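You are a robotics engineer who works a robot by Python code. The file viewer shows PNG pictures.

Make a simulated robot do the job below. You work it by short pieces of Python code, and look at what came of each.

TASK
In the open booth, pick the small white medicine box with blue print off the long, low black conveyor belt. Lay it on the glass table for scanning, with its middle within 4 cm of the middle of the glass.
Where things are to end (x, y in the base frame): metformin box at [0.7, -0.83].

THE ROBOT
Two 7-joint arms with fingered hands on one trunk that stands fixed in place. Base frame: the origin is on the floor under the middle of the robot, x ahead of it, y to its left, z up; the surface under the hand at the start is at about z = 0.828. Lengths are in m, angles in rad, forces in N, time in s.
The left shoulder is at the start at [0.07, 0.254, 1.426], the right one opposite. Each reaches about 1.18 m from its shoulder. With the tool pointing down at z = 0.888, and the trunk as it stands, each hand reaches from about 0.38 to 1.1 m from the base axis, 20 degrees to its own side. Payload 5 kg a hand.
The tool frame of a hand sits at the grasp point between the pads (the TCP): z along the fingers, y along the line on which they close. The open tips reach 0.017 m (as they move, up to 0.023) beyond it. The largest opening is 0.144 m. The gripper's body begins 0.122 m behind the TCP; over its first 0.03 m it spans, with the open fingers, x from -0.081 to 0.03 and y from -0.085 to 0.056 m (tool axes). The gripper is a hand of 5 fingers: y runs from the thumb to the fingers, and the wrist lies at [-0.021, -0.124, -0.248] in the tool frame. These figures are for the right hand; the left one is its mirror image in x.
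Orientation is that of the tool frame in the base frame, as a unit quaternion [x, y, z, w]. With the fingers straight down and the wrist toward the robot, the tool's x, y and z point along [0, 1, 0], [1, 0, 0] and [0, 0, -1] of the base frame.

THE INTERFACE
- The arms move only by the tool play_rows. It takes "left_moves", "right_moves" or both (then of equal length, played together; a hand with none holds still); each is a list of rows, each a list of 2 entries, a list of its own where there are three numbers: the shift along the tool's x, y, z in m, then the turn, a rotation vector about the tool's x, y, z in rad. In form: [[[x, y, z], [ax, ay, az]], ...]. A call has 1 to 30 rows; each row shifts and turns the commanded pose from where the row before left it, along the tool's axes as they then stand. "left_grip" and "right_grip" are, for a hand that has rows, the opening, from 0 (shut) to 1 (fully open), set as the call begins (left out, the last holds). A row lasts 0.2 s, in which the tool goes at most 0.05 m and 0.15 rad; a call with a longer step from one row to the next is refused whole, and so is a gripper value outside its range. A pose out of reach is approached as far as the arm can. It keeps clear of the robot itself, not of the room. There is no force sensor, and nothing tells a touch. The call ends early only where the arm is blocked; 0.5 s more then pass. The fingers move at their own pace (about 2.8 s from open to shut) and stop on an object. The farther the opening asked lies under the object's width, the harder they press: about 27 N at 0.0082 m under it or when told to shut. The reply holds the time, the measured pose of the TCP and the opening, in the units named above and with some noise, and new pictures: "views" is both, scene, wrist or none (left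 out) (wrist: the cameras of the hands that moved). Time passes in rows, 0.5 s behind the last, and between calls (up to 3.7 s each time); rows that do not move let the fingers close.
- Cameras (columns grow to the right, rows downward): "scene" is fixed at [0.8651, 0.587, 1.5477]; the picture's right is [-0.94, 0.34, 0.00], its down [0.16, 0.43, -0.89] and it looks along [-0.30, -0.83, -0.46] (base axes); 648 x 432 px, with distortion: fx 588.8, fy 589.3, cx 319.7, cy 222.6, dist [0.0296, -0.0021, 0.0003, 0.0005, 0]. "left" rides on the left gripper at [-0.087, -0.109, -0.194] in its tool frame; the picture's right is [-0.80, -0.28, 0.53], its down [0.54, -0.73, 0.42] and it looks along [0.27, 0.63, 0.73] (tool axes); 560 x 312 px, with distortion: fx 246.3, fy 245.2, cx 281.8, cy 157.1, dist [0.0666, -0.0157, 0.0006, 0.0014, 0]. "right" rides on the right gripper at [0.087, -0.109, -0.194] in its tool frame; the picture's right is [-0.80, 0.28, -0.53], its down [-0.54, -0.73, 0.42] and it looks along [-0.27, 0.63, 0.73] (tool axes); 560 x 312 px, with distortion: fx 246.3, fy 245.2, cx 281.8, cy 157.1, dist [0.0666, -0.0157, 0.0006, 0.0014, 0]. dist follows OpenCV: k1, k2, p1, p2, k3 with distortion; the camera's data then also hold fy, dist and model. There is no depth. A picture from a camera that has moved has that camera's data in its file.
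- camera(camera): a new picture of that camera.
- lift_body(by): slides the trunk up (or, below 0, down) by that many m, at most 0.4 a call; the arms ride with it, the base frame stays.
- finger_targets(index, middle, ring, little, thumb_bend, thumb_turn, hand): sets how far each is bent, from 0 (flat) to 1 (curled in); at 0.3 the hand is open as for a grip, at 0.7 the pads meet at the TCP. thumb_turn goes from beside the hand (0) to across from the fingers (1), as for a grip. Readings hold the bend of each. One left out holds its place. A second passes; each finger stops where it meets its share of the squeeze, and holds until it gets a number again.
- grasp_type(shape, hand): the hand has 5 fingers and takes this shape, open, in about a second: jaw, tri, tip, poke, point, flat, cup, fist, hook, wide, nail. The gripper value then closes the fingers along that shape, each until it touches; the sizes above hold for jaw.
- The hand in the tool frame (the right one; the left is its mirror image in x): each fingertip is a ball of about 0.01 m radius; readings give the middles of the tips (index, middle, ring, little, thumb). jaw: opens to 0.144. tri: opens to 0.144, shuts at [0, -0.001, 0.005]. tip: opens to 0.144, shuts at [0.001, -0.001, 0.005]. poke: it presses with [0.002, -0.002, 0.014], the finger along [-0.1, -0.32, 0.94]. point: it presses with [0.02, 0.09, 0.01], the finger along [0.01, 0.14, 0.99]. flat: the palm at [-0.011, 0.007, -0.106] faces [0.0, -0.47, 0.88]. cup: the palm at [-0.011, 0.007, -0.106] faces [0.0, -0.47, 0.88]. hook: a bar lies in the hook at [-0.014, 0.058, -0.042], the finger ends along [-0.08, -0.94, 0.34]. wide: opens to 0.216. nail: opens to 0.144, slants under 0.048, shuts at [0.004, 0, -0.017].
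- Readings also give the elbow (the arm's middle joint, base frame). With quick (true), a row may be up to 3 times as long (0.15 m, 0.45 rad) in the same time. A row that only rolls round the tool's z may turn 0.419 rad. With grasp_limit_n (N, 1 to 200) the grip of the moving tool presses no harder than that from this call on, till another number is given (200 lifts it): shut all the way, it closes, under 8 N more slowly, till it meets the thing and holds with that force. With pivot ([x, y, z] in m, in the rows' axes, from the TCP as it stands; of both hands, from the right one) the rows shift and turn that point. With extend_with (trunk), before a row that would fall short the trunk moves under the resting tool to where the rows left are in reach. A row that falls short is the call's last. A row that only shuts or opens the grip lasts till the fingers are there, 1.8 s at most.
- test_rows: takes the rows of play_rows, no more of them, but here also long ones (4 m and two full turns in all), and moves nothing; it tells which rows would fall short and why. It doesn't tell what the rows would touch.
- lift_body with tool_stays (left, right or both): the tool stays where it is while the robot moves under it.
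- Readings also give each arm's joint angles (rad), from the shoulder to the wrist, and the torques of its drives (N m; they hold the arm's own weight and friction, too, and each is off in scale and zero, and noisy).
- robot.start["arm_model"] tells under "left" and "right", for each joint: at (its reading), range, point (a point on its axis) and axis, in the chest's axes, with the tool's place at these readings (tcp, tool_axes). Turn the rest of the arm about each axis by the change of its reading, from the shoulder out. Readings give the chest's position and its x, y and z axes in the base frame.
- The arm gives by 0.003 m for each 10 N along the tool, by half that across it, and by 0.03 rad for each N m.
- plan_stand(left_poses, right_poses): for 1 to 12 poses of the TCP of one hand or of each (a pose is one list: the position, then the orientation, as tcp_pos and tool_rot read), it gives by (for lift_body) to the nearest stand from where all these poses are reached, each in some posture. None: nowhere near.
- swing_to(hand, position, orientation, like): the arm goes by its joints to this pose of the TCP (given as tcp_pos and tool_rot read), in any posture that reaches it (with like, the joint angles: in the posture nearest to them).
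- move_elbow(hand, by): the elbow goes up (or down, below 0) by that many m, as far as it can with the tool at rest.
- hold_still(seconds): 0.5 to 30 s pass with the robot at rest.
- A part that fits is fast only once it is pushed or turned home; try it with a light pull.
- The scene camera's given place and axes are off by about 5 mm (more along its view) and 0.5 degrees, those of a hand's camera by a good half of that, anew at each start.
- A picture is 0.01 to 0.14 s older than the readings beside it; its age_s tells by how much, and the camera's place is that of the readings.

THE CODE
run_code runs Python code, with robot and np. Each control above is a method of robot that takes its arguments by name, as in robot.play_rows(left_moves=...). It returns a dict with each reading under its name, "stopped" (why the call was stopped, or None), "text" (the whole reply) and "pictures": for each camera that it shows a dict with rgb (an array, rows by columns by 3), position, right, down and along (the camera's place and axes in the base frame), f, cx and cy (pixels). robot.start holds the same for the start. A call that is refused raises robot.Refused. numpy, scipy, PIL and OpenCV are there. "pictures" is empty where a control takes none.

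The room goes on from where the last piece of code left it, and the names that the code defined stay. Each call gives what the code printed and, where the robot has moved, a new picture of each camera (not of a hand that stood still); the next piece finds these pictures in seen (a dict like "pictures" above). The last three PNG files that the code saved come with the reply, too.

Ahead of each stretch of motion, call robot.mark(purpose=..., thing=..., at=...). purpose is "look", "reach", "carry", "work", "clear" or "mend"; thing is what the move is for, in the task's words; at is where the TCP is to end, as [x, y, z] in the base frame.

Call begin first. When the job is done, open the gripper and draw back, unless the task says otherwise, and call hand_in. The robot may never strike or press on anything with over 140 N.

Request:
begin()

```text
The code runs in /workdir/runs/start0.
t: 0.0
left_tcp_pos: [0.5952, -0.0924, 1.0789]
left_tool_rot: [0.707, 0.708, 0.0, -0.001]
left_opening: 0.143
left_shape: jaw
left_bend: [0.3, 0.3, 0.3, 0.3, 0.3, 0.97]
left_fingertips: [[-0.0094, 0.0818, 0.0056], [0.0163, 0.081, 0.0057], [0.0391, 0.0829, -0.0003], [0.061, 0.0794, -0.0261], [0.0005, -0.0824, 0.0037]]
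left_joint angles: [0.63, 0.065, -0.913, 2.075, 0.028, -2.012, 0.927]
left_joint torques: [34.17, -7.89, 7.81, 14.52, -1.65, 1.32, 0.36]
left_elbow: [0.3636, 0.2547, 1.0595]
right_tcp_pos: [0.5638, -0.6151, 1.0558]
right_tool_rot: [0.706, 0.708, -0.001, 0.0]
right_opening: 0.1435
right_shape: jaw
right_bend: [0.3, 0.3, 0.3, 0.3, 0.3, 0.97]
right_fingertips: [[0.009, 0.081, 0.0044], [-0.0154, 0.0826, 0.0058], [-0.0385, 0.0832, -0.0001], [-0.0609, 0.0801, -0.026], [-0.0005, -0.0834, 0.003]]
right_joint angles: [-0.473, 1.105, 0.536, 2.023, 1.075, -1.122, 0.204]
right_joint torques: [15.42, 30.55, 21.49, 5.07, 0.17, 1.68, 0.13]
right_elbow: [0.0082, -0.6806, 1.2412]
trunk travel left (down, up): [-0.524, 0.416]
chest position: [0.0061, -0.0042, 1.426]
chest axes: [[1.0, 0.0002, -0.0038], [-0.0002, 1.0, 0.0031], [0.0038, -0.0031, 1.0]]
at 0 s; pictures: scene, right, left
```

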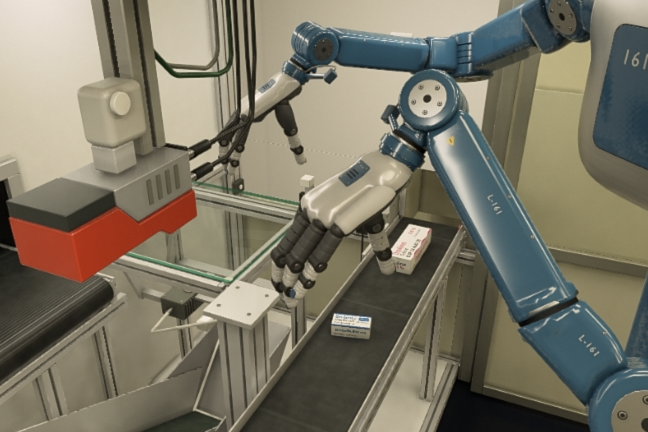

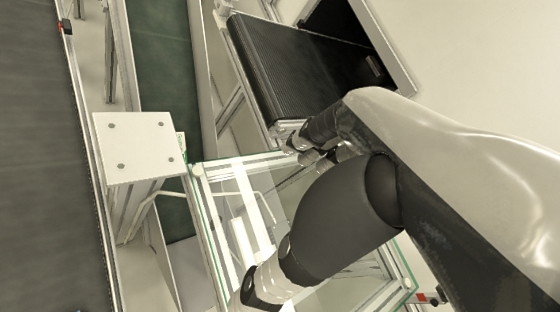

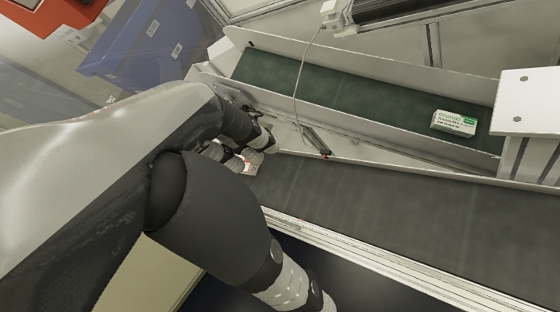

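```python
import cv2, json
from PIL import Image
print(robot.start.keys())
P=robot.start['pictures']
for k,v in P.items():
    print(k,{a:(b if a!='rgb' else b.shape) for a,b in v.items()})
    Image.fromarray(v['rgb']).resize((v['rgb'].shape[1]*3,v['rgb'].shape[0]*3),Image.LANCZOS).save(f'{k}0.png')
print(robot.start['arm_model'])
```

```text
dict_keys(['stopped', 'text', 't', 'left_tcp_pos', 'left_tool_rot', 'left_opening', 'left_shape', 'left_bend', 'left_fingertips', 'left_joint angles', 'left_joint torques', 'left_elbow', 'right_tcp_pos', 'right_tool_rot', 'right_opening', 'right_shape', 'right_bend', 'right_fingertips', 'right_joint angles', 'right_joint torques', 'right_elbow', 'trunk travel left (down, up)', 'chest position', 'chest axes', 'pictures', 'arm_model'])
scene {'position': array([0.8651, 0.587 , 1.5477]), 'right': array([-0.939 ,  0.3438,  0.    ]), 'down': array([ 0.1588,  0.4336, -0.887 ]), 'along': array([-0.305 , -0.8329, -0.4618]), 'f': 588.8, 'cx': 319.7, 'cy': 222.6, 'fy': 589.3, 'dist': array([ 0.0296, -0.0021,  0.0003,  0.0005,  0.    ]), 'model': 'radial', 'age_s': 0.053, 'rgb': (432, 648, 3)}
right {'position': array([ 0.4541, -0.5268,  1.2505]), 'right': array([ 0.2862, -0.7954,  0.5343]), 'down': array([-0.7257, -0.5441, -0.4212]), 'along': array([ 0.6257, -0.2672, -0.7328]), 'f': 246.3, 'cx': 281.8, 'cy': 157.1, 'fy': 245.2, 'dist': array([ 0.0666, -0.0157,  0.0006,  0.0014,  0.    ]), 'model': 'radial', 'age_s': 0.038, 'rgb': (312, 560, 3)}
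left {'position': array([ 0.4867, -0.1794,  1.2715]), 'right': array([-0.2847, -0.7961, -0.534 ]), 'down': array([-0.7262,  0.5427, -0.4219]), 'along': array([ 0.6257,  0.2677, -0.7327]), 'f': 246.3, 'cx': 281.8, 'cy': 157.1, 'fy': 245.2, 'dist': array([ 0.0666, -0.0157,  0.0006,  0.0014,  0.    ]), 'model': 'radial', 'age_s': 0.037, 'rgb': (312, 560, 3)}
{'left': {'at': [0.62989, 0.0644, -0.91211, 2.07502, 0.0281, -2.01149, 0.92712], 'range': [[-1.15192, 2.96706], [-0.40143, 2.56563], [-2.56563, 2.56563], [0.03491, 2.51327], [-2.86234, 2.86234], [-2.00713, 2.00713], [-3.00197, 3.00197]], 'point': [[0.0646, 0.1761, 0.0001], [0.0646, 0.2581, -0.0001], [0.1475, 0.2668, -0.113], [0.3595, 0.2593, -0.3652], [0.4105, 0.1483, -0.2915], [0.4612, -0.0632, -0.094], [0.4946, -0.0634, -0.1378]], 'axis': [[0.0, -1.0, 0.0031], [0.8059, 0.0018, 0.5921], [-0.5909, -0.0618, 0.8044], [-0.614, -0.6124, -0.498], [-0.1728, 0.7199, -0.6722], [-0.6354, -0.6029, -0.4824], [-0.607, 0.0038, 0.7947]], 'slides': [False, False, False, False, False, False, False], 'tcp': [0.5871, -0.0857, -0.3414], 'tool_axes': [[-0.0005, 1.0, -0.0051], [1.0, 0.0005, 0.0065], [0.0065, -0.0051, -1.0]]}, 'right': {'at': [-0.47229, 1.10479, 0.53547, 2.02214, 1.07495, -1.12294, 0.20351], 'range': [[-1.15192, 2.96706], [-0.40143, 2.56563], [-2.56563, 2.56563], [0.03491, 2.51327], [-2.86234, 2.86234], [-2.00713, 2.00713], [-3.00197, 3.00197]], 'point': [[0.0646, -0.1673, 0.0012], [0.0646, -0.2493, 0.0015], [0.0361, -0.3749, -0.0544], [0.0038, -0.6761, -0.1842], [0.1456, -0.6825, -0.1701], [0.4289, -0.6284, -0.1141], [0.4623, -0.6287, -0.1578]], 'axis': [[0.0, -1.0, 0.0031], [-0.8922, 0.0014, 0.4516], [-0.2029, -0.8946, -0.3981], [-0.1082, -0.3836, 0.9172], [0.9643, 0.184, 0.1907], [0.1613, -0.9785, 0.1286], [0.607, -0.0044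, -0.7947]], 'slides': [False, False, False, False, False, False, False], 'tcp': [0.5548, -0.6085, -0.3616], 'tool_axes': [[-0.0007, 1.0, -0.006], [1.0, 0.0007, 0.0065], [0.0065, -0.006, -1.0]]}}
at 0 s; pictures: scene0.png, right0.png, left0.png
```

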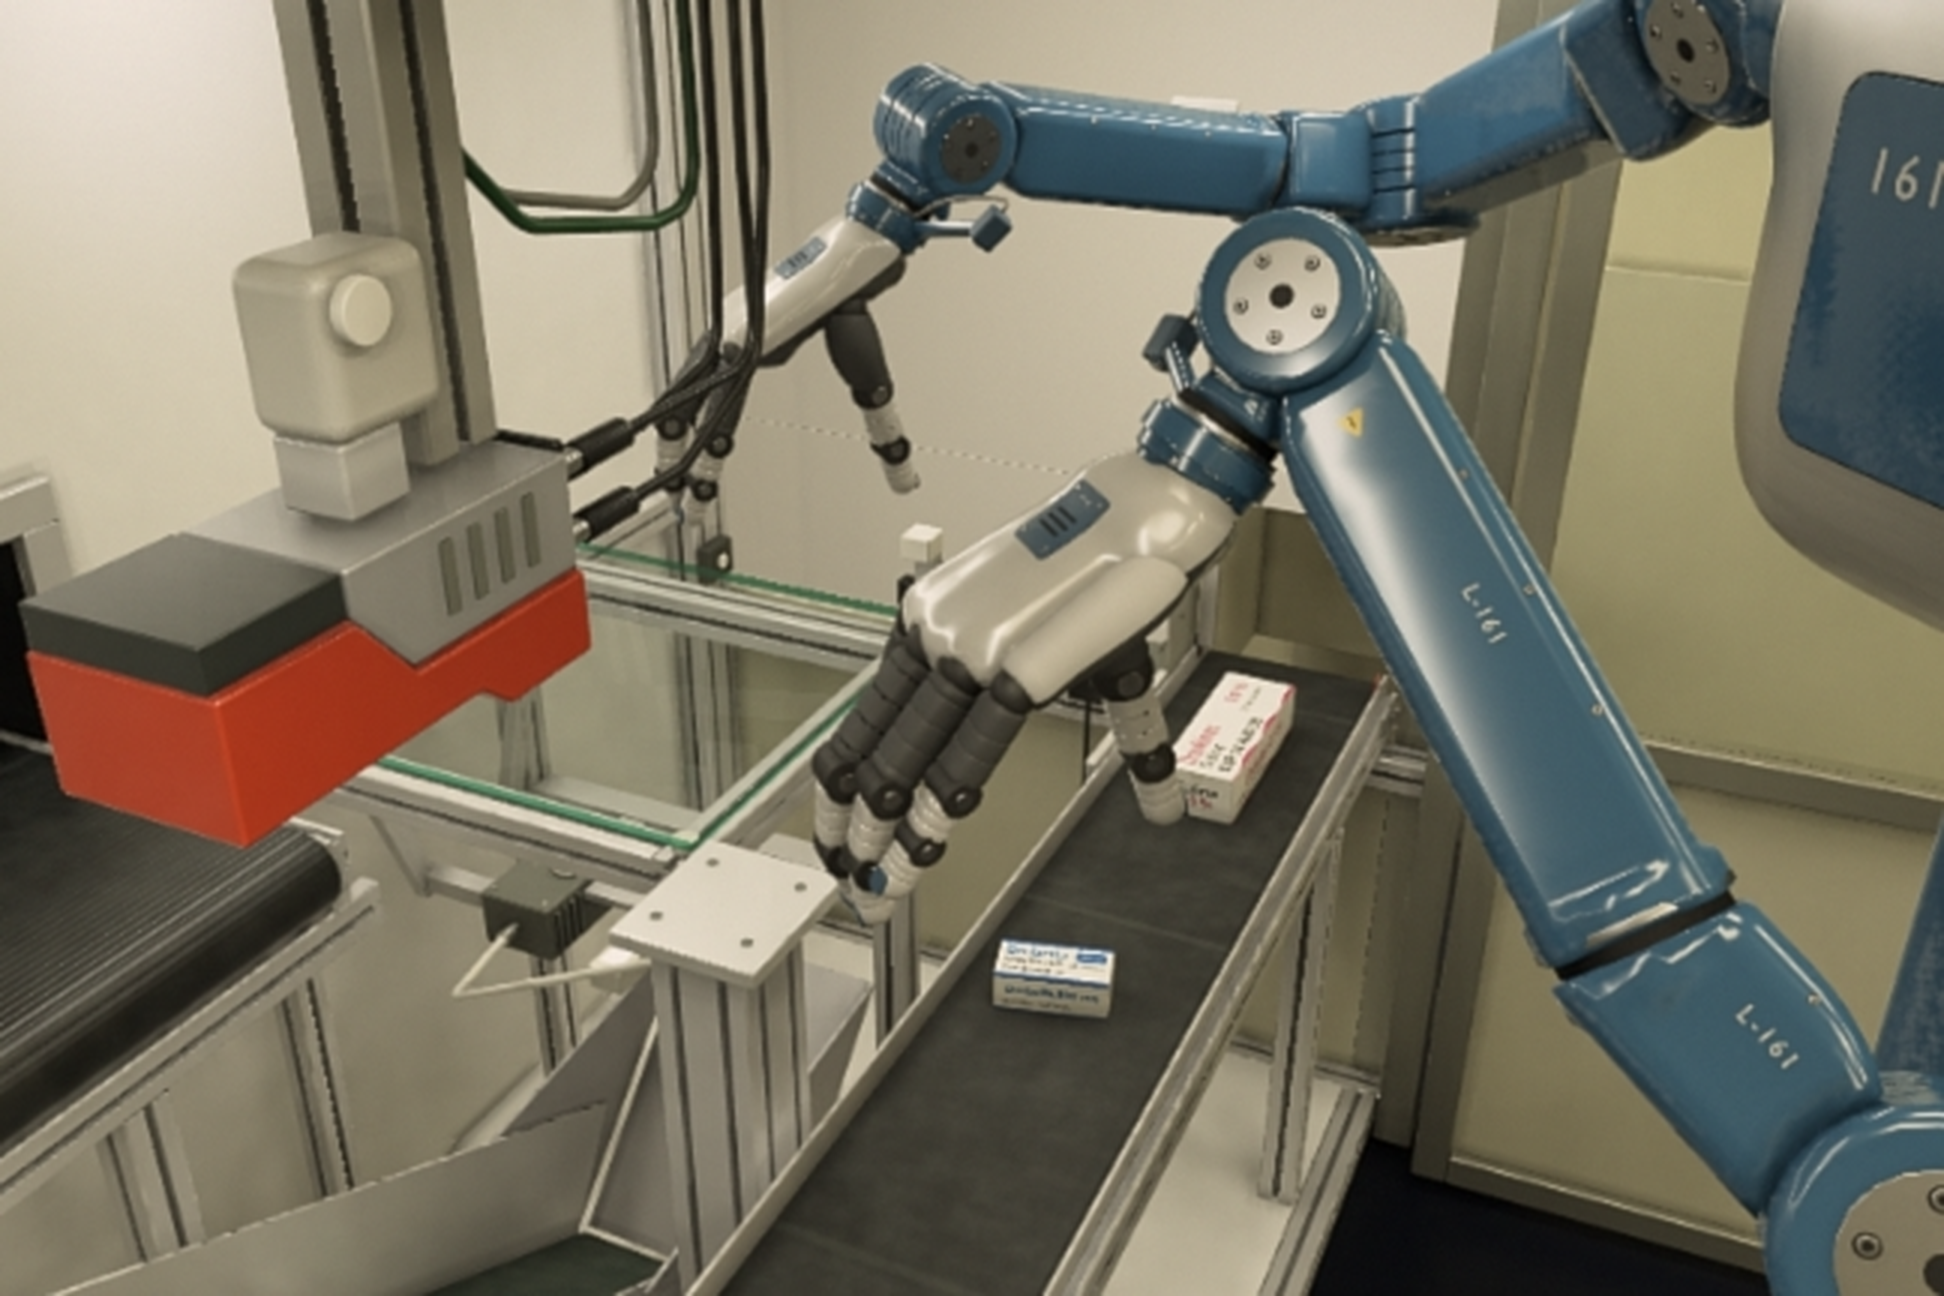

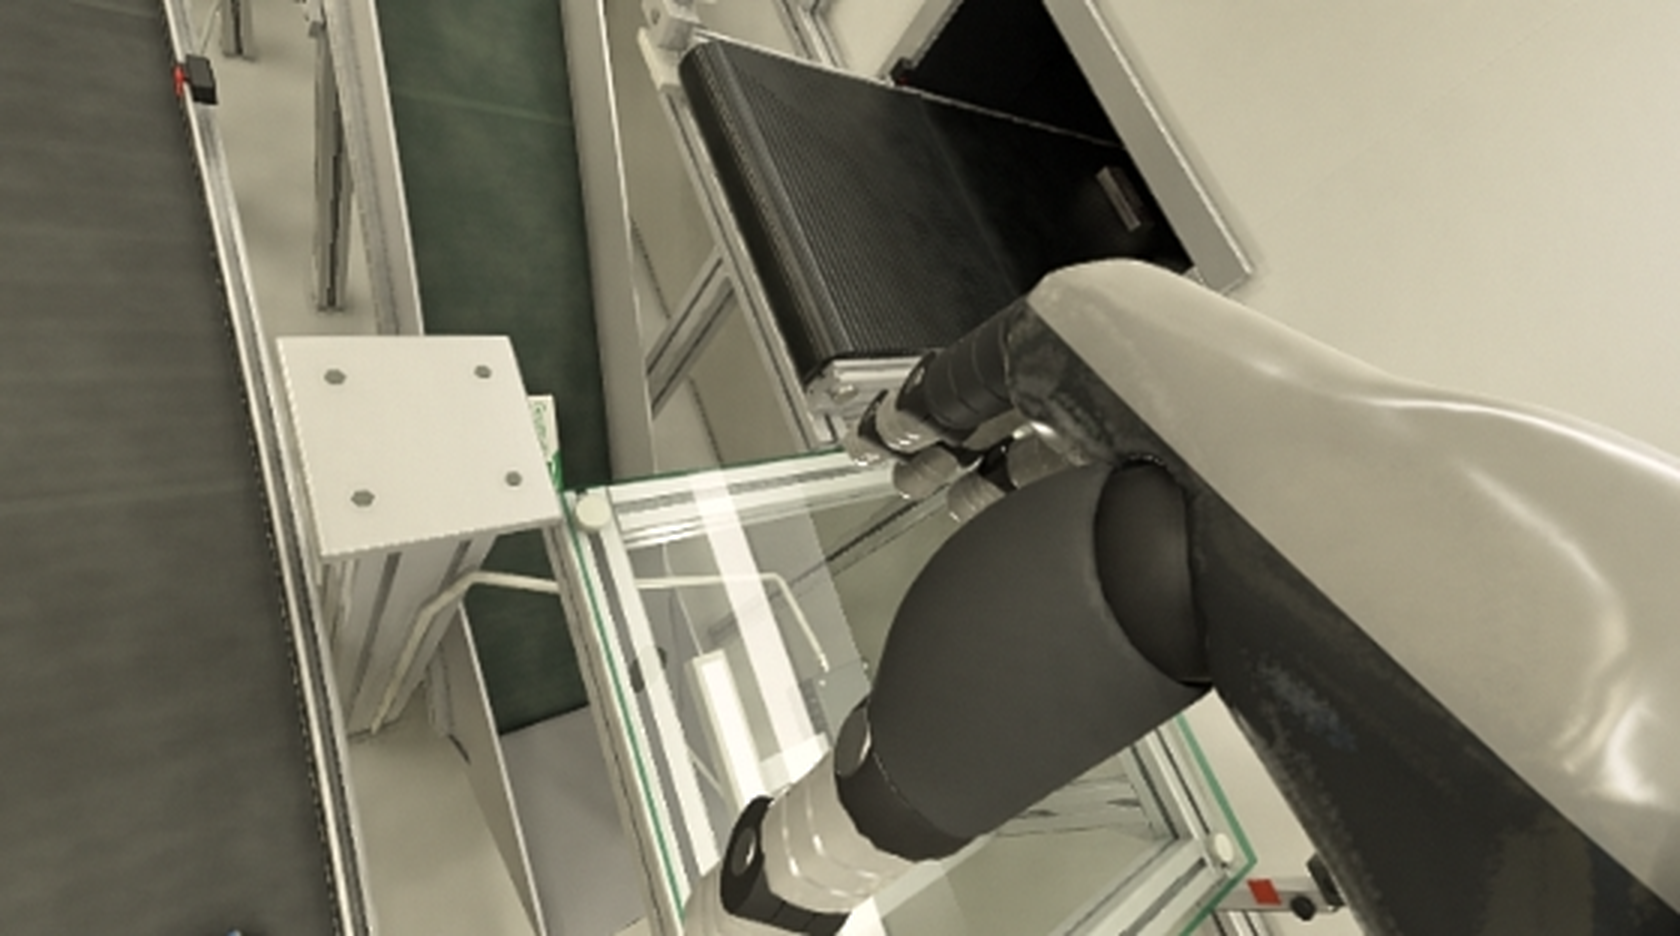

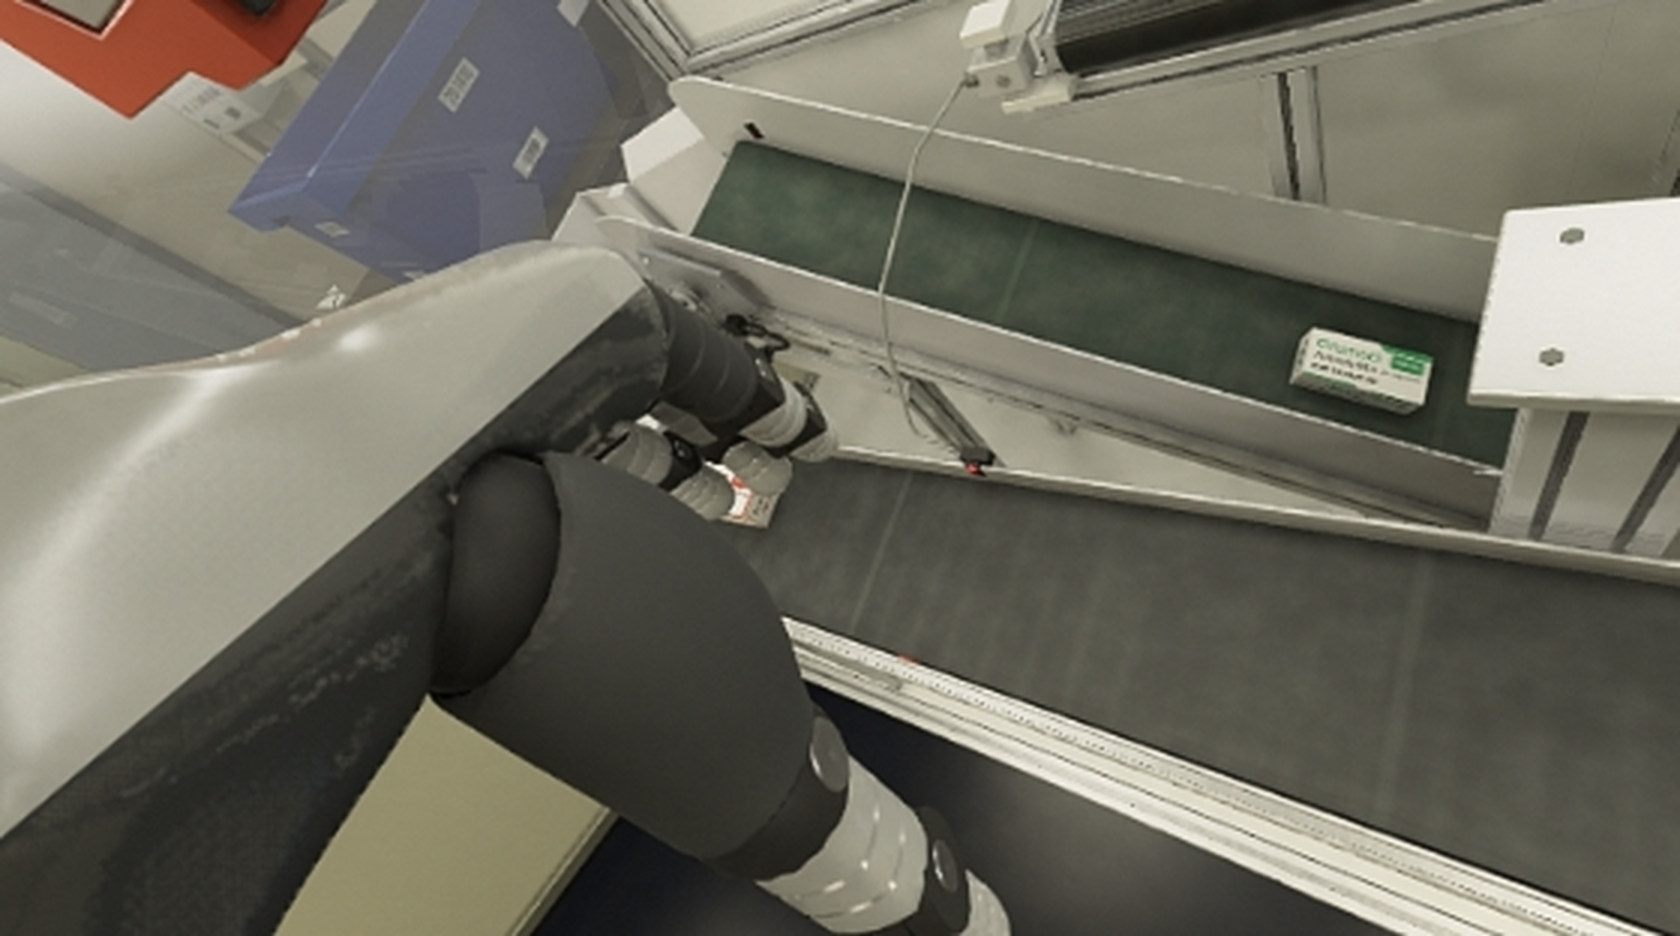

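```python
from scipy.spatial.transform import Rotation as R
def Km(c): return np.array([[c['f'],0,c['cx']],[0,c['fy'],c['cy']],[0,0,1]])
def Rm(c): return np.array([c['right'],c['down'],c['along']]).T
def ray(c,u,v):
    p=cv2.undistortPoints(np.array([[[u,v]]],float),Km(c),np.array(c['dist']))[0,0]
    d=Rm(c)@np.array([p[0],p[1],1]); return np.array(c['position']),d/np.linalg.norm(d)
def onz(c,u,v,z):
    o,d=ray(c,u,v); return o+d*(z-o[2])/d[2]
def proj(c,X):
    X=np.atleast_2d(np.array(X,float)); Y=(X-c['position'])@Rm(c)
    p,_=cv2.projectPoints(Y,np.zeros(3),np.zeros(3),Km(c),np.array(c['dist'])); return p[:,0]
def tri(*obs):
    A=np.zeros((3,3));b=np.zeros(3);rs=[]
    for c,u,v in obs:
        o,d=ray(c,u,v);M=np.eye(3)-np.outer(d,d);A+=M;b+=M@o;rs.append((o,M))
    X=np.linalg.solve(A,b); return X,[round(float(np.linalg.norm(M@(X-o))),4) for o,M in rs]
def crop(c,x0,y0,x1,y1,s,name,pts=None,step=10):
    im=cv2.resize(c['rgb'][y0:y1,x0:x1],None,fx=s,fy=s,interpolation=cv2.INTER_CUBIC)
    im=np.ascontiguousarray(im)
    for x in range((x0//step+1)*step,x1,step):
        X=int((x-x0+.5)*s);cv2.line(im,(X,0),(X,8),(255,255,0),1);cv2.putText(im,str(x),(X-12,20),0,.4,(255,255,0),1)
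    for y in range((y0//step+1)*step,y1,step):
        Y=int((y-y0+.5)*s);cv2.line(im,(0,Y),(8,Y),(255,255,0),1);cv2.putText(im,str(y),(10,Y+4),0,.4,(255,255,0),1)
    if pts is not None:
        for u,v in pts: cv2.circle(im,(int((u-x0+.5)*s),int((v-y0+.5)*s)),3,(255,0,255),-1)
    Image.fromarray(im).save(name)
S,Rc,Lc=P['scene'],P['right'],P['left']
crop(S,315,295,390,355,16,'a.png')
crop(S,100,160,320,340,6,'b.png')
crop(Rc,60,90,260,312,6,'c.png')
f=lambda u,v:((u+.5)/3-.5,(v+.5)/3-.5)
print('screws')
print(tri((S,*f(656,916)),(Rc,*f(483,372)),(Lc,*f(1572,236))))
print(tri((S,*f(747,942)),(Rc,*f(335,377)),(Lc,*f(1551,357))))
print(tri((S,*f(800,887)),(Rc,*f(363,498))))
print(tri((S,*f(713,862)),(Rc,*f(514,479))))
print('glass corner',tri((S,*f(692,848)),(Rc,*f(563,492))))
```

```text
screws
(array([ 0.71853794, -0.43811125,  0.82708719]), [0.0032, 0.0018, 0.0029])
(array([ 0.66695918, -0.38685678,  0.82684659]), [0.0036, 0.0021, 0.0029])
(array([ 0.61420961, -0.4388106 ,  0.82628601]), [0.0027, 0.0027])
(array([ 0.66519507, -0.49026956,  0.827389  ]), [0.0024, 0.0024])
glass corner (array([ 0.67491348, -0.51641114,  0.82564273]), [0.0023, 0.0023])
at 0 s; pictures: a.png, b.png, c.png
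```

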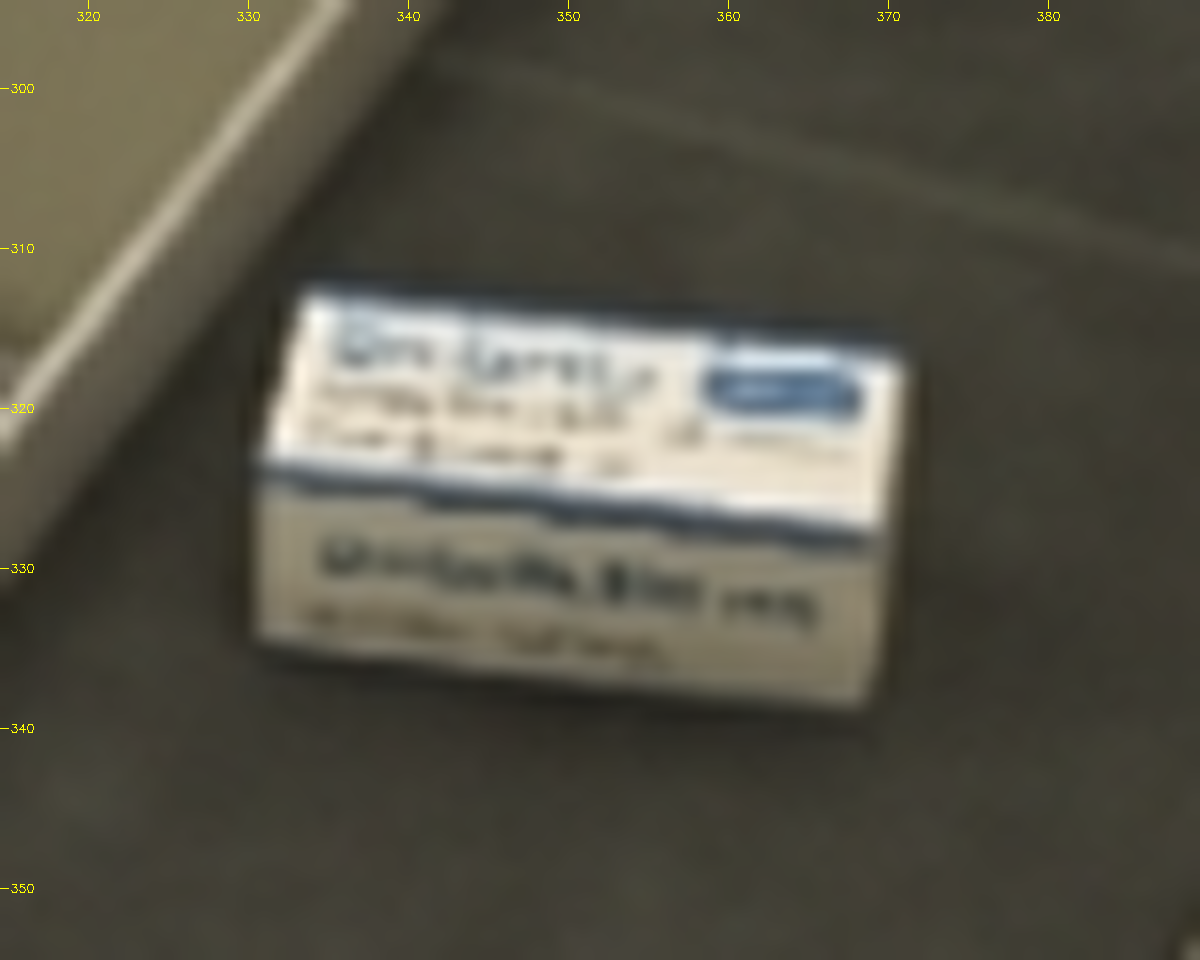

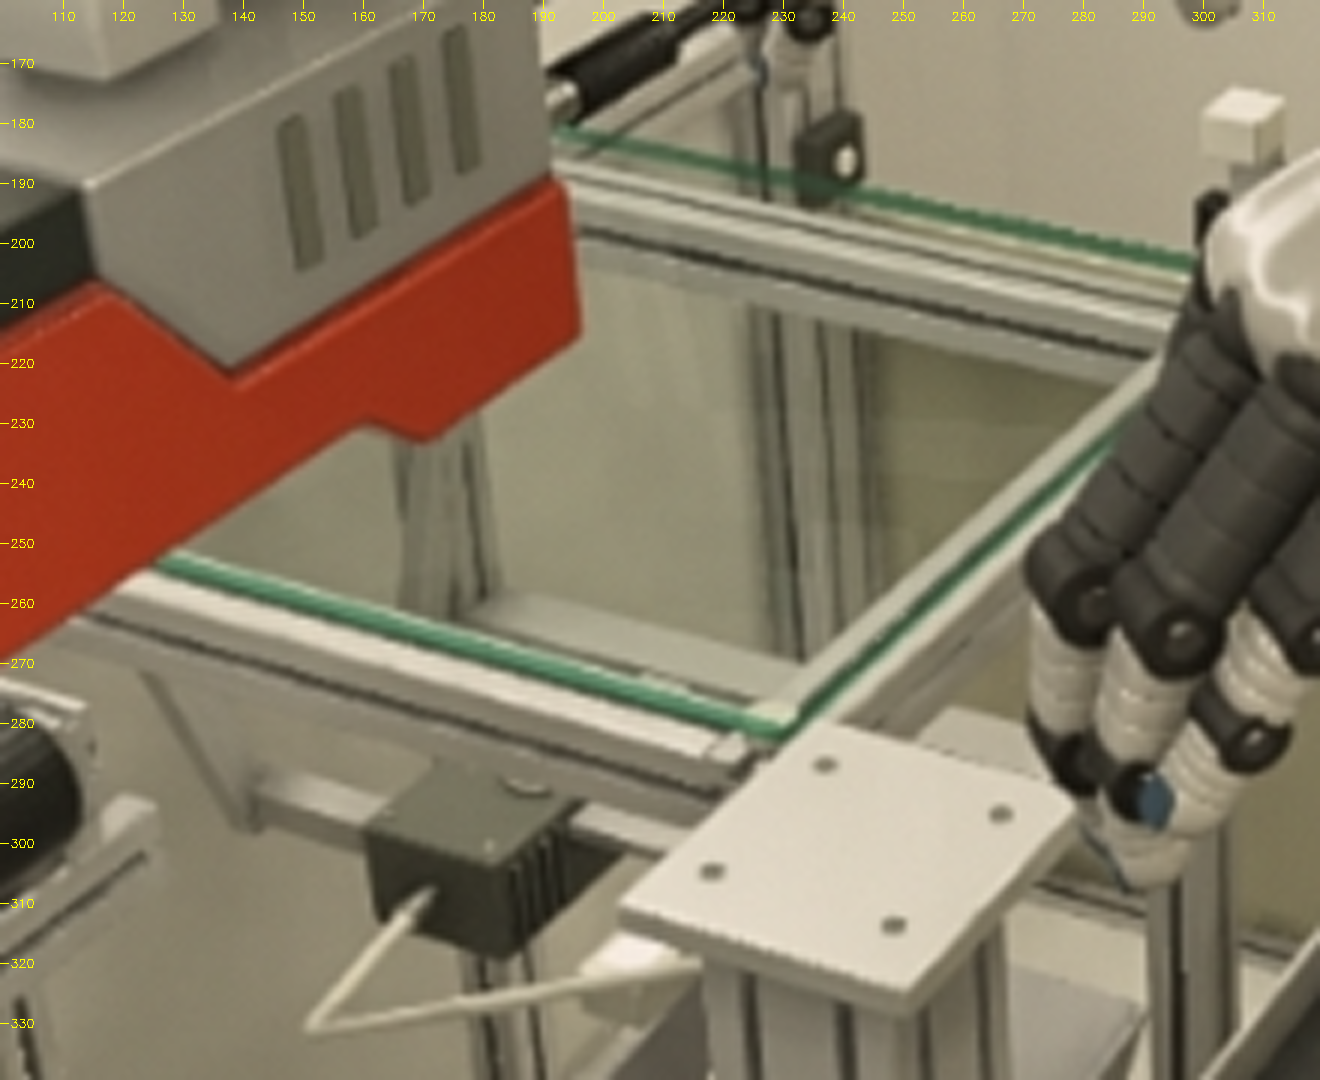

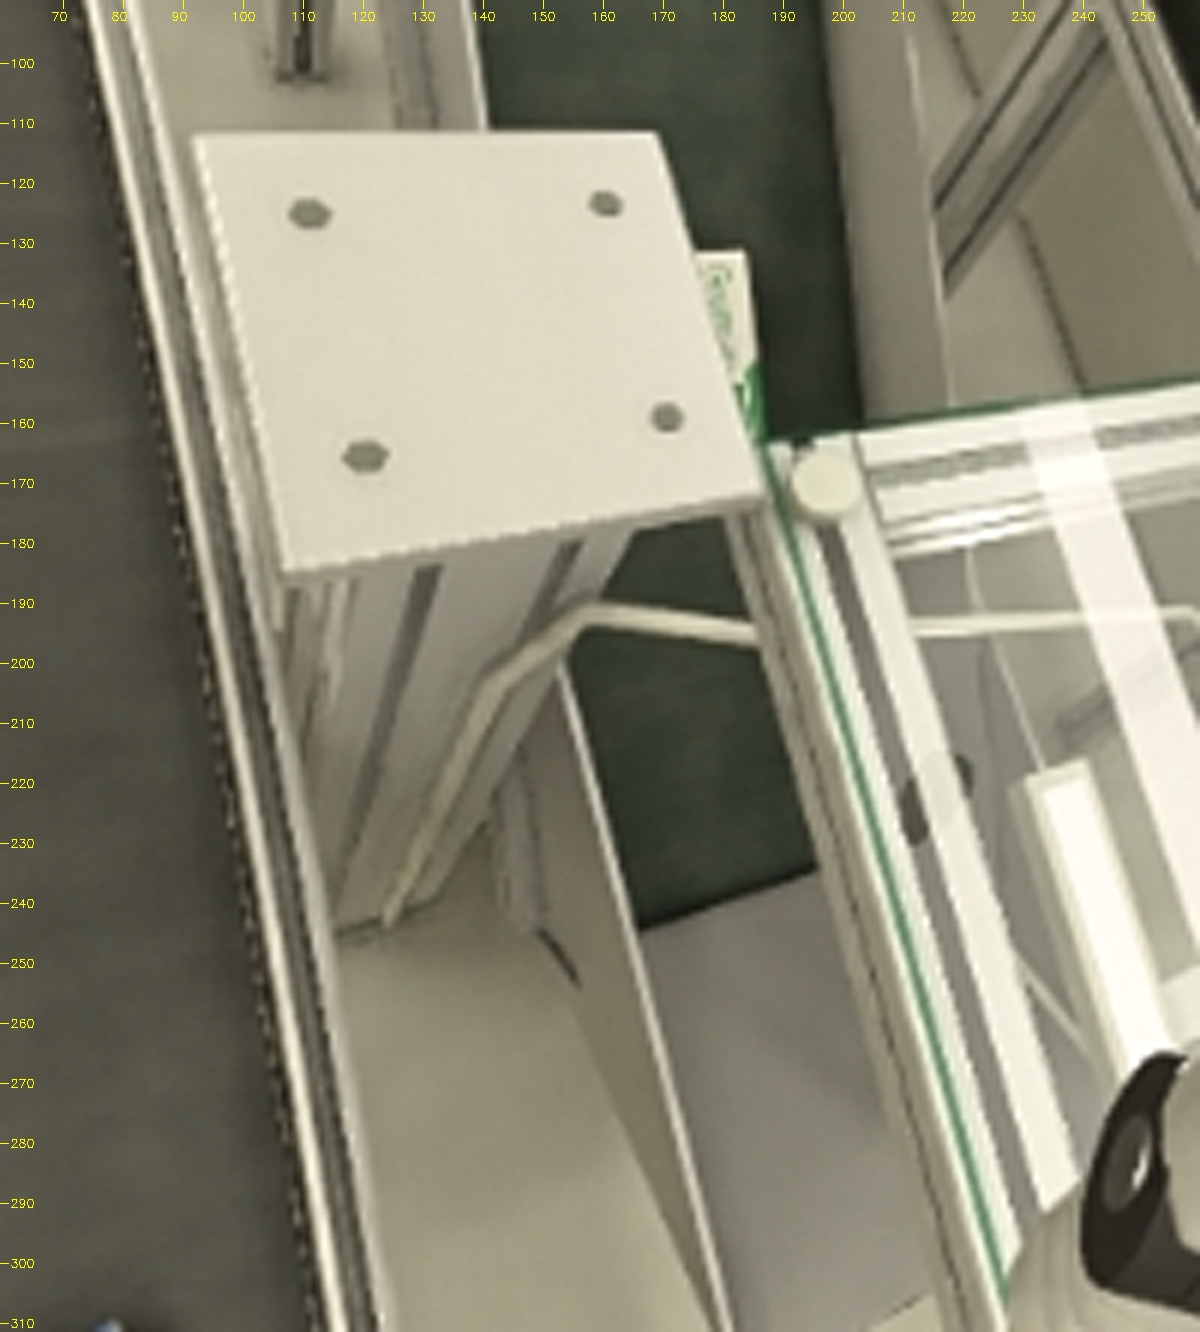

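```python
np.set_printoptions(precision=4,suppress=True)
for z in (0.828,):
    print('glass right cam',[onz(Rc,*f(*p),z) for p in [(563,492),(1256,858),(845,450),(680,915),(1180,715),(1190,930)]])
    print('glass scene',[onz(S,*p,z) for p in [(230,281),(126,252.5),(286,229),(192,180.5),(298,203)]])
    print('post',[onz(Rc,*p,z) for p in [(92,112),(169,111.5),(187,172),(107,184.5)]])
for p in [(333,312),(371.3,315.8),(369.3,328),(330.3,323.8)]:
    print(p,tri((S,*p),(Rc,78,310.5)))
# belt seam
for z in (0.66,0.68,0.70,0.72,0.74,0.76,0.78):
    print(z,'S seam1',onz(S,*f(1030,897),z),onz(S,*f(1225,948),z),'seam2',onz(S,*f(775,1225),z),onz(S,*f(1000,1290),z))
    print('   R seam',onz(Rc,*f(0,513),z),onz(Rc,*f(245,488),z),'L seam',onz(Lc,*f(1422,570),z),onz(Lc,*f(1385,810),z))
crop(Rc,40,280,130,312,12,'a.png')
crop(S,230,200,500,432,5,'b.png')
```

```text
glass right cam [array([ 0.676 , -0.5174,  0.828 ]), array([ 0.7172, -1.1469,  0.828 ]), array([ 0.8333, -0.6728,  0.828 ]), array([ 0.5065, -0.6851,  0.828 ]), array([ 0.7998, -1.0575,  0.828 ]), array([ 0.6341, -1.0654,  0.828 ])]
glass scene [array([ 0.6735, -0.516 ,  0.828 ]), array([ 0.8808, -0.7252,  0.828 ]), array([ 0.4842, -0.7074,  0.828 ]), array([ 0.6612, -1.1076,  0.828 ]), array([ 0.4062, -0.8447,  0.828 ])]
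post [array([ 0.6704, -0.357 ,  0.828 ]), array([ 0.7506, -0.4362,  0.828 ]), array([ 0.6617, -0.5251,  0.828 ]), array([ 0.5825, -0.4444,  0.828 ])]
(333, 312) (array([ 0.4352, -0.5098,  0.688 ]), [0.006, 0.006])
(371.3, 315.8) (array([ 0.3929, -0.4896,  0.6817]), [0.0527, 0.0527])
(369.3, 328) (array([ 0.3941, -0.4898,  0.6448]), [0.0504, 0.0504])
(330.3, 323.8) (array([ 0.4379, -0.5102,  0.6529]), [0.0023, 0.0023])
0.66 S seam1 [ 0.3696 -0.589   0.66  ] [ 0.2446 -0.4651  0.66  ] seam2 [ 0.6766 -0.2923  0.66  ] [ 0.5542 -0.1871  0.66  ]
   R seam [ 0.5763 -0.2747  0.66  ] [ 0.6498 -0.3495  0.66  ] L seam [ 0.6509 -0.3138  0.66  ] [ 0.5371 -0.2031  0.66  ]
0.68 S seam1 [ 0.3808 -0.5625  0.68  ] [ 0.2586 -0.4414  0.68  ] seam2 [ 0.6809 -0.2724  0.68  ] [ 0.5612 -0.1697  0.68  ]
   R seam [ 0.5722 -0.2833  0.68  ] [ 0.6431 -0.3555  0.68  ] L seam [ 0.6455 -0.3094  0.68  ] [ 0.5354 -0.2023  0.68  ]
0.7 S seam1 [ 0.3919 -0.536   0.7   ] [ 0.2726 -0.4177  0.7   ] seam2 [ 0.6851 -0.2526  0.7   ] [ 0.5682 -0.1522  0.7   ]
   R seam [ 0.5681 -0.2918  0.7   ] [ 0.6365 -0.3616  0.7   ] L seam [ 0.6401 -0.305   0.7   ] [ 0.5338 -0.2015  0.7   ]
0.72 S seam1 [ 0.4031 -0.5095  0.72  ] [ 0.2866 -0.394   0.72  ] seam2 [ 0.6894 -0.2328  0.72  ] [ 0.5752 -0.1348  0.72  ]
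   R seam [ 0.5639 -0.3004  0.72  ] [ 0.6299 -0.3676  0.72  ] L seam [ 0.6347 -0.3006  0.72  ] [ 0.5321 -0.2007  0.72  ]
0.74 S seam1 [ 0.4142 -0.4831  0.74  ] [ 0.3005 -0.3703  0.74  ] seam2 [ 0.6936 -0.213   0.74  ] [ 0.5822 -0.1173  0.74  ]
   R seam [ 0.5598 -0.3089  0.74  ] [ 0.6233 -0.3736  0.74  ] L seam [ 0.6294 -0.2962  0.74  ] [ 0.5305 -0.2     0.74  ]
0.76 S seam1 [ 0.4254 -0.4566  0.76  ] [ 0.3145 -0.3466  0.76  ] seam2 [ 0.6979 -0.1932  0.76  ] [ 0.5892 -0.0999  0.76  ]
   R seam [ 0.5556 -0.3174  0.76  ] [ 0.6166 -0.3796  0.76  ] L seam [ 0.624  -0.2918  0.76  ] [ 0.5288 -0.1992  0.76  ]
0.78 S seam1 [ 0.4366 -0.4301  0.78  ] [ 0.3285 -0.3229  0.78  ] seam2 [ 0.7021 -0.1734  0.78  ] [ 0.5962 -0.0825  0.78  ]
   R seam [ 0.5515 -0.326   0.78  ] [ 0.61   -0.3856  0.78  ] L seam [ 0.6186 -0.2874  0.78  ] [ 0.5272 -0.1984  0.78  ]
at 0 s; pictures: a.png, b.png
```

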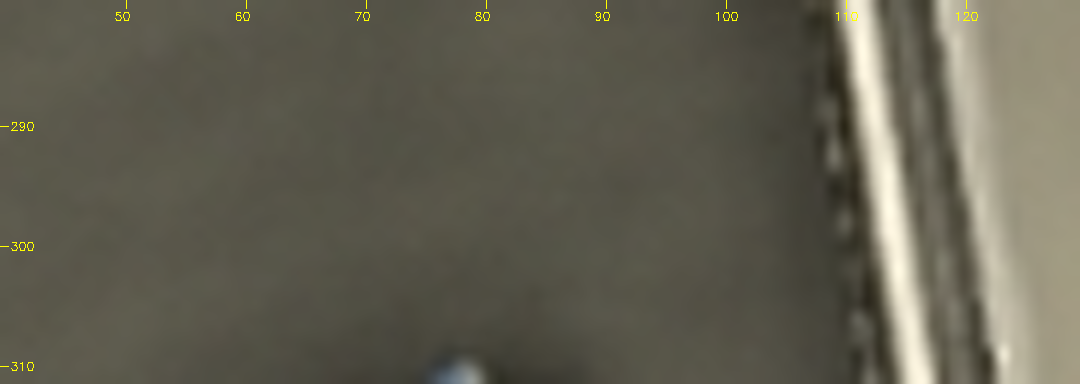

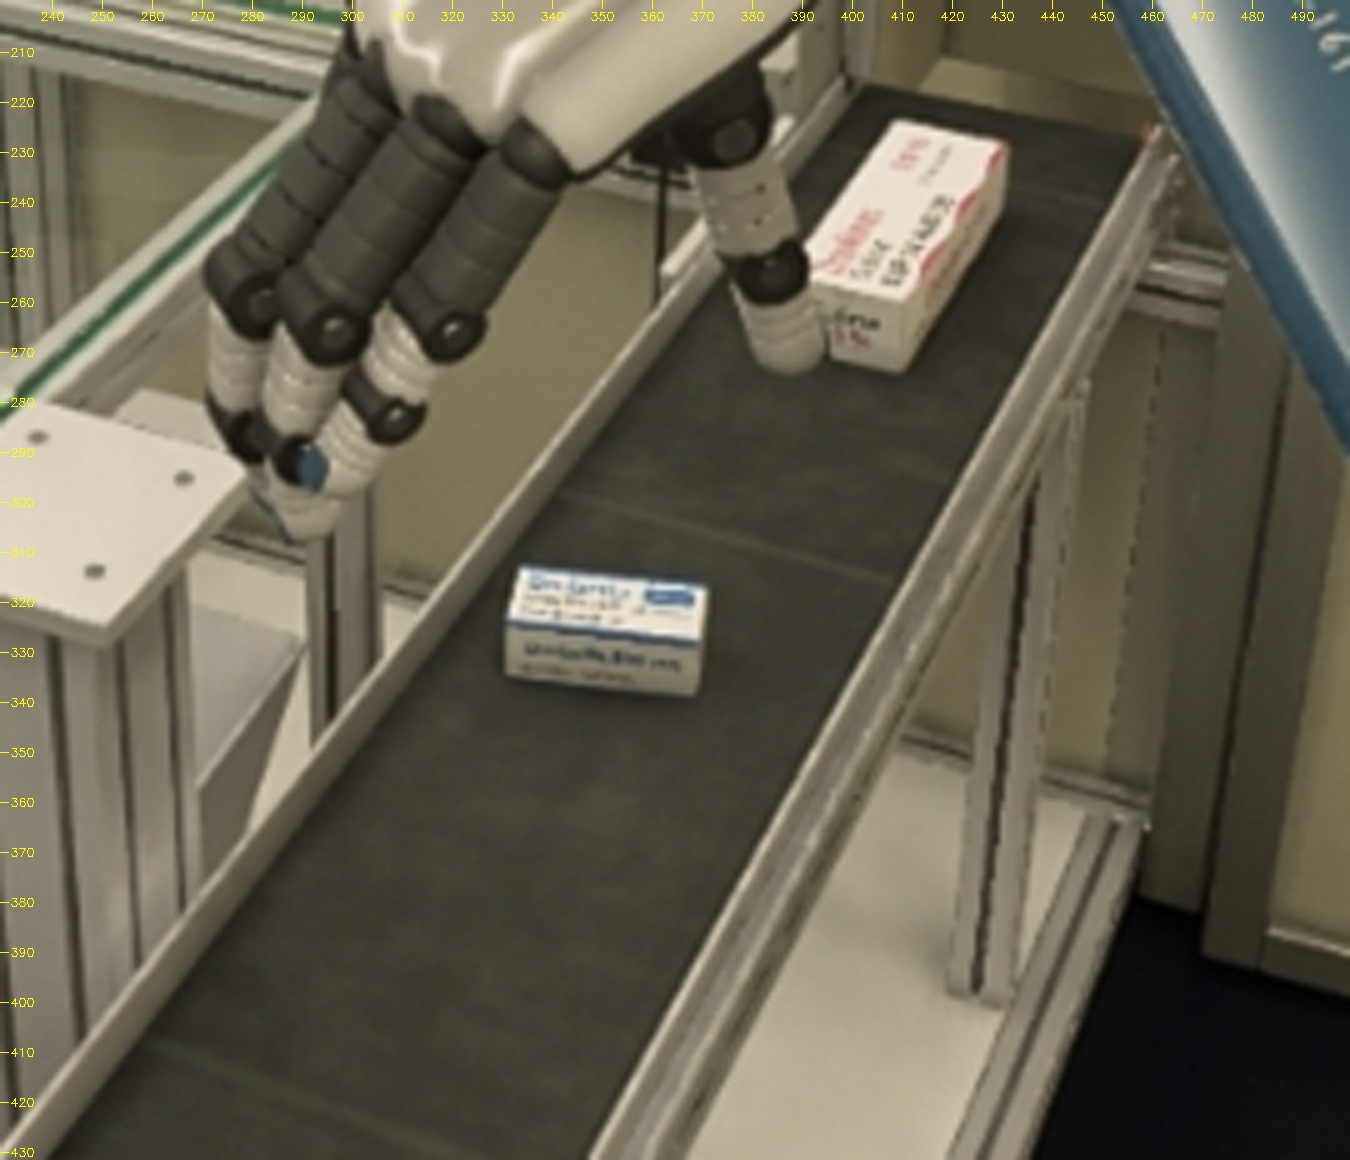

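```python
from scipy.optimize import least_squares
for z in (0.61,0.62,0.63,0.64):
    print(z,'S',[round(onz(S,*p,z)[:2].sum(),4) for p in [(258,408),(285,417),(320,428)]],'R',[round(onz(Rc,*f(*p),z)[:2].sum(),4) for p in [(0,513),(245,488)]],'L',[round(onz(Lc,*f(*p),z)[:2].sum(),4) for p in [(1422,570),(1385,810)]])
def boxc(p,zb):
    x,y,a,L,W,H=p; e=np.array([np.cos(a),np.sin(a),0]);n=np.array([-np.sin(a),np.cos(a),0]);c=np.array([x,y,zb]);u=np.array([0,0,H])
    return np.array([c+e*L/2-n*W/2+u,c-e*L/2-n*W/2+u,c-e*L/2+n*W/2+u,c+e*L/2+n*W/2+u,c-e*L/2+n*W/2,c+e*L/2+n*W/2])
ob=np.array([(333.3,311.6),(371.3,315.3),(369.3,328.4),(330.3,324),(368.5,338.6),(330.3,334.6)])
for zb in (0.615,0.625,0.635):
    r=least_squares(lambda p:(proj(S,boxc(p,zb))-ob).ravel(),[.39,-.51,-.5,.09,.05,.03]);print(zb,r.x,np.degrees(r.x[2]),r.cost,proj(Rc,boxc(r.x,zb)[3]))
uv=lambda X:np.array([(X[0]-X[1])/2**.5,(X[0]+X[1])/2**.5,X[2]])
print('belt far edge',[uv(onz(S,*p,.625)) for p in [(342,297),(315,332),(250,420)]])
for z in (.64,.65,.66):
    print(z,'far rail top S',[uv(onz(S,*p,z))[0].round(4) for p in [(336,295),(316,319),(231,428)]],'R',[uv(onz(Rc,*p,z))[0].round(4) for p in [(111.5,282),(116,310)]],'near rail top S',[uv(onz(S,*p,z))[0].round(4) for p in [(410,316),(349,430)]],'L',[uv(onz(Lc,*f(*p),z))[0].round(4) for p in [(790,620),(1640,925)]])
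print('box',uv([.385,-.515,0]),'post',uv([.5825,-.4444,0]),uv([.7506,-.4362,0]),'glass',uv([.675,-.517,0]),uv([.7172,-1.1469,0]),uv([.7,-.83,0]))
```

```text
0.61 S [np.float64(0.3243), np.float64(0.3217), np.float64(0.3162)] R [np.float64(0.3333), np.float64(0.3318)] L [np.float64(0.3395), np.float64(0.3362)]
0.62 S [np.float64(0.3363), np.float64(0.3338), np.float64(0.3283)] R [np.float64(0.3269), np.float64(0.3255)] L [np.float64(0.339), np.float64(0.3358)]
0.63 S [np.float64(0.3483), np.float64(0.3458), np.float64(0.3404)] R [np.float64(0.3206), np.float64(0.3192)] L [np.float64(0.3385), np.float64(0.3353)]
0.64 S [np.float64(0.3603), np.float64(0.3579), np.float64(0.3525)] R [np.float64(0.3143), np.float64(0.3129)] L [np.float64(0.338), np.float64(0.3349)]
0.615 [ 0.3782 -0.5143 -0.5195  0.0969  0.0533  0.0322] -29.763433975119728 0.08726628571661571 [[ 77.4484 315.962 ]]
0.625 [ 0.3835 -0.5025 -0.5195  0.0959  0.0527  0.0318] -29.76343397005361 0.08726628571660588 [[ 72.0354 310.2494]]
0.635 [ 0.3887 -0.4907 -0.5195  0.0948  0.0521  0.0315] -29.76343393057707 0.08726628571662942 [[ 66.4148 304.3411]]
belt far edge [array([ 0.7024, -0.2079,  0.625 ]), array([ 0.7042, -0.0393,  0.625 ]), array([0.7025, 0.2777, 0.625 ])]
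0.64 far rail top S [np.float64(0.7125), np.float64(0.7161), np.float64(0.7179)] R [np.float64(0.7208), np.float64(0.7208)] near rail top S [np.float64(0.5037), np.float64(0.5024)] L [np.float64(0.5084), np.float64(0.5124)]
0.65 far rail top S [np.float64(0.7068), np.float64(0.7104), np.float64(0.7122)] R [np.float64(0.7203), np.float64(0.7203)] near rail top S [np.float64(0.5003), np.float64(0.499)] L [np.float64(0.5078), np.float64(0.5118)]
0.66 far rail top S [np.float64(0.7011), np.float64(0.7046), np.float64(0.7064)] R [np.float64(0.7199), np.float64(0.7199)] near rail top S [np.float64(0.4969), np.float64(0.4956)] L [np.float64(0.5072), np.float64(0.5111)]
box [ 0.6364 -0.0919  0.    ] post [0.7261 0.0977 0.    ] [0.8392 0.2223 0.    ] glass [0.8429 0.1117 0.    ] [ 1.3181 -0.3038  0.    ] [ 1.0819 -0.0919  0.    ]
at 0 s; pictures: none, as the robot has not moved
```

```python
print('belt end',uv(onz(S,402,217,.62)),uv(onz(S,458,228,.62)))
print('post foot',uv(onz(S,470,385,0)),uv(onz(S,474,392,0)),uv(onz(S,530,408,0)))
print('red box',uv(onz(S,410,274,.62)),uv(onz(S,396,272,.62)),uv(onz(S,430,238,.62)))
def pose(yaw):  # tool y at this heading, z down
    y=np.array([np.cos(yaw),np.sin(yaw),0]);z=np.array([0,0,-1.]);return R.from_matrix(np.array([np.cross(y,z),y,z]).T)
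def rows_of(p0,R0,path):
    rows=[];p=np.array(p0,float);Q=R0
    for q,Rq in path:
        rows.append([Q.inv().apply(np.array(q)-p).tolist(),(Q.inv()*Rq).as_rotvec().tolist()]);p=np.array(q,float);Q=Rq
    return rows
from scipy.interpolate import CubicSpline
def bez(ctrl,n,y0,y1,ease=True,yf=None):
    ctrl=np.array(ctrl,float);t=np.linspace(0,1,400)
    from math import comb
    k=len(ctrl)-1;C=sum(comb(k,i)*np.outer(t**i*(1-t)**(k-i),ctrl[i]) for i in range(k+1))
    s=np.r_[0,np.cumsum(np.linalg.norm(np.diff(C,axis=0),axis=1))];s/=s[-1]
    w=np.ones(n)
    if ease: w[0]=w[-1]=.45;w[1]=w[-2]=.8
    a=np.cumsum(w)/w.sum()
    yf=yf or (lambda x:x)
    return [(np.array([np.interp(x,s,C[:,j]) for j in range(3)]),pose(y0+(y1-y0)*yf(x))) for x in a]
st=robot.start
p0=np.array(st['right_tcp_pos']);R0=R.from_quat(st['right_tool_rot'])
yaw=np.radians(60.2)
pre=np.array([.381,-.508,.745])
path=bez([p0,[.42,-.53,.97],[.381,-.508,.88],pre],11,0,yaw)
rows=rows_of(p0,R0,path)
print([(round(np.linalg.norm(a),3),round(np.linalg.norm(b),3)) for a,b in rows])
full=rows_of(p0,R0,path+[([.381,-.508,.64],pose(yaw)),([.40,-.53,.92],pose(yaw-.3)),([.7,-.83,.93],pose(0)),([.7,-.83,.845],pose(0))])
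print(robot.test_rows(right_moves=full)['text'])
print(robot.plan_stand(right_poses=[[.381,-.508,.64,*pose(yaw).as_quat()],[.7,-.83,.845,*pose(0).as_quat()]])['text'])
for a in (60,30,0,-20,-45):
    print(a,robot.plan_stand(right_poses=[[.7,-.83,.845,*pose(np.radians(a)).as_quat()]])['text'])
```

```text
belt end [ 0.705  -0.7481  0.62  ] [ 0.5103 -0.749   0.62  ]
post foot [ 0.3932 -0.7218 -0.    ] [ 0.3723 -0.6918  0.    ] [ 0.1777 -0.6972 -0.    ]
red box [ 0.5708 -0.406   0.62  ] [ 0.6112 -0.3992  0.62  ] [ 0.5764 -0.6422  0.62  ]
[(np.float64(0.019), np.float64(0.047)), (np.float64(0.034), np.float64(0.088)), (np.float64(0.042), np.float64(0.111)), (np.float64(0.042), np.float64(0.111)), (np.float64(0.042), np.float64(0.111)), (np.float64(0.042), np.float64(0.111)), (np.float64(0.042), np.float64(0.111)), (np.float64(0.042), np.float64(0.111)), (np.float64(0.042), np.float64(0.111)), (np.float64(0.034), np.float64(0.088)), (np.float64(0.019), np.float64(0.05))]
every row is in reach
right fingertips at the last pose, as now bent (base frame): [[0.779, -0.82, 0.842], [0.78, -0.845, 0.841], [0.781, -0.868, 0.847], [0.778, -0.89, 0.873], [0.615, -0.829, 0.844]]
by: -0.2
60 by: None
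30 by: -0.3
0 by: -0.3
-20 by: -0.3
-45 by: -0.3
at 0 s; pictures: scene
```

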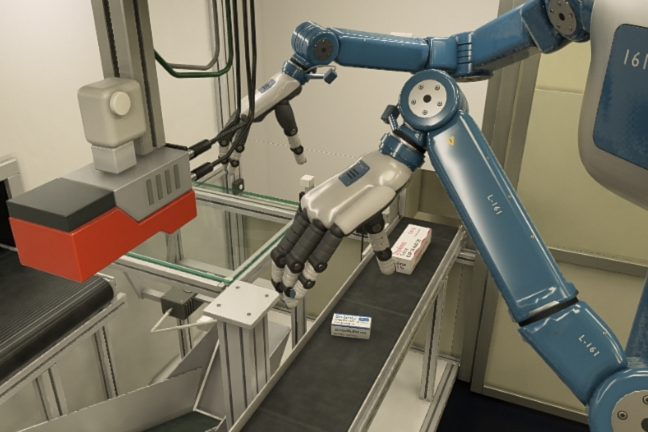

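```python
robot.mark(purpose='reach',thing='metformin box',at=pre.tolist())
r=robot.play_rows(right_moves=rows,right_grip=0.68)
cmd_p,cmd_R=path[-1]
print(r['text'])
```

```text
t: 3.5
left_tcp_pos: [0.5953, -0.0924, 1.0789]
left_tool_rot: [0.707, 0.708, 0.0, -0.001]
left_opening: 0.143
left_shape: jaw
left_bend: [0.3, 0.3, 0.3, 0.3, 0.3, 0.97]
left_fingertips: [[-0.0094, 0.0818, 0.0056], [0.0163, 0.081, 0.0057], [0.0391, 0.0829, -0.0003], [0.061, 0.0794, -0.0261], [0.0005, -0.0824, 0.0037]]
left_joint angles: [0.63, 0.063, -0.911, 2.072, 0.03, -2.011, 0.927]
left_joint torques: [33.32, -8.27, 8.16, 13.85, -1.63, 1.35, 0.27]
left_elbow: [0.3658, 0.2549, 1.0587]
right_tcp_pos: [0.3798, -0.5078, 0.7483]
right_tool_rot: [0.256, 0.967, 0.0, 0.002]
right_opening: 0.0986
right_shape: jaw
right_bend: [0.43, 0.43, 0.43, 0.43, 0.43, 0.99]
right_fingertips: [[0.0079, 0.0592, 0.0061], [-0.0157, 0.0597, 0.0063], [-0.0387, 0.0602, 0.0], [-0.0604, 0.0606, -0.0178], [0.0004, -0.0601, 0.004]]
right_joint angles: [-0.593, 0.855, 0.187, 1.777, 1.517, -0.983, -1.318]
right_joint torques: [6.57, 23.7, 16.13, 8.79, 2.35, 0.14, 0.12]
right_elbow: [-0.0697, -0.6117, 1.155]
right joints allow a turn about the tool's z of: [1.745, -2.618]
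trunk travel left (down, up): [-0.524, 0.416]
chest position: [0.0058, -0.0033, 1.4272]
chest axes: [[1.0, 0.0, -0.0031], [0.0, 1.0, 0.0027], [0.0031, -0.0027, 1.0]]
at 3 s; pictures: scene, right
```

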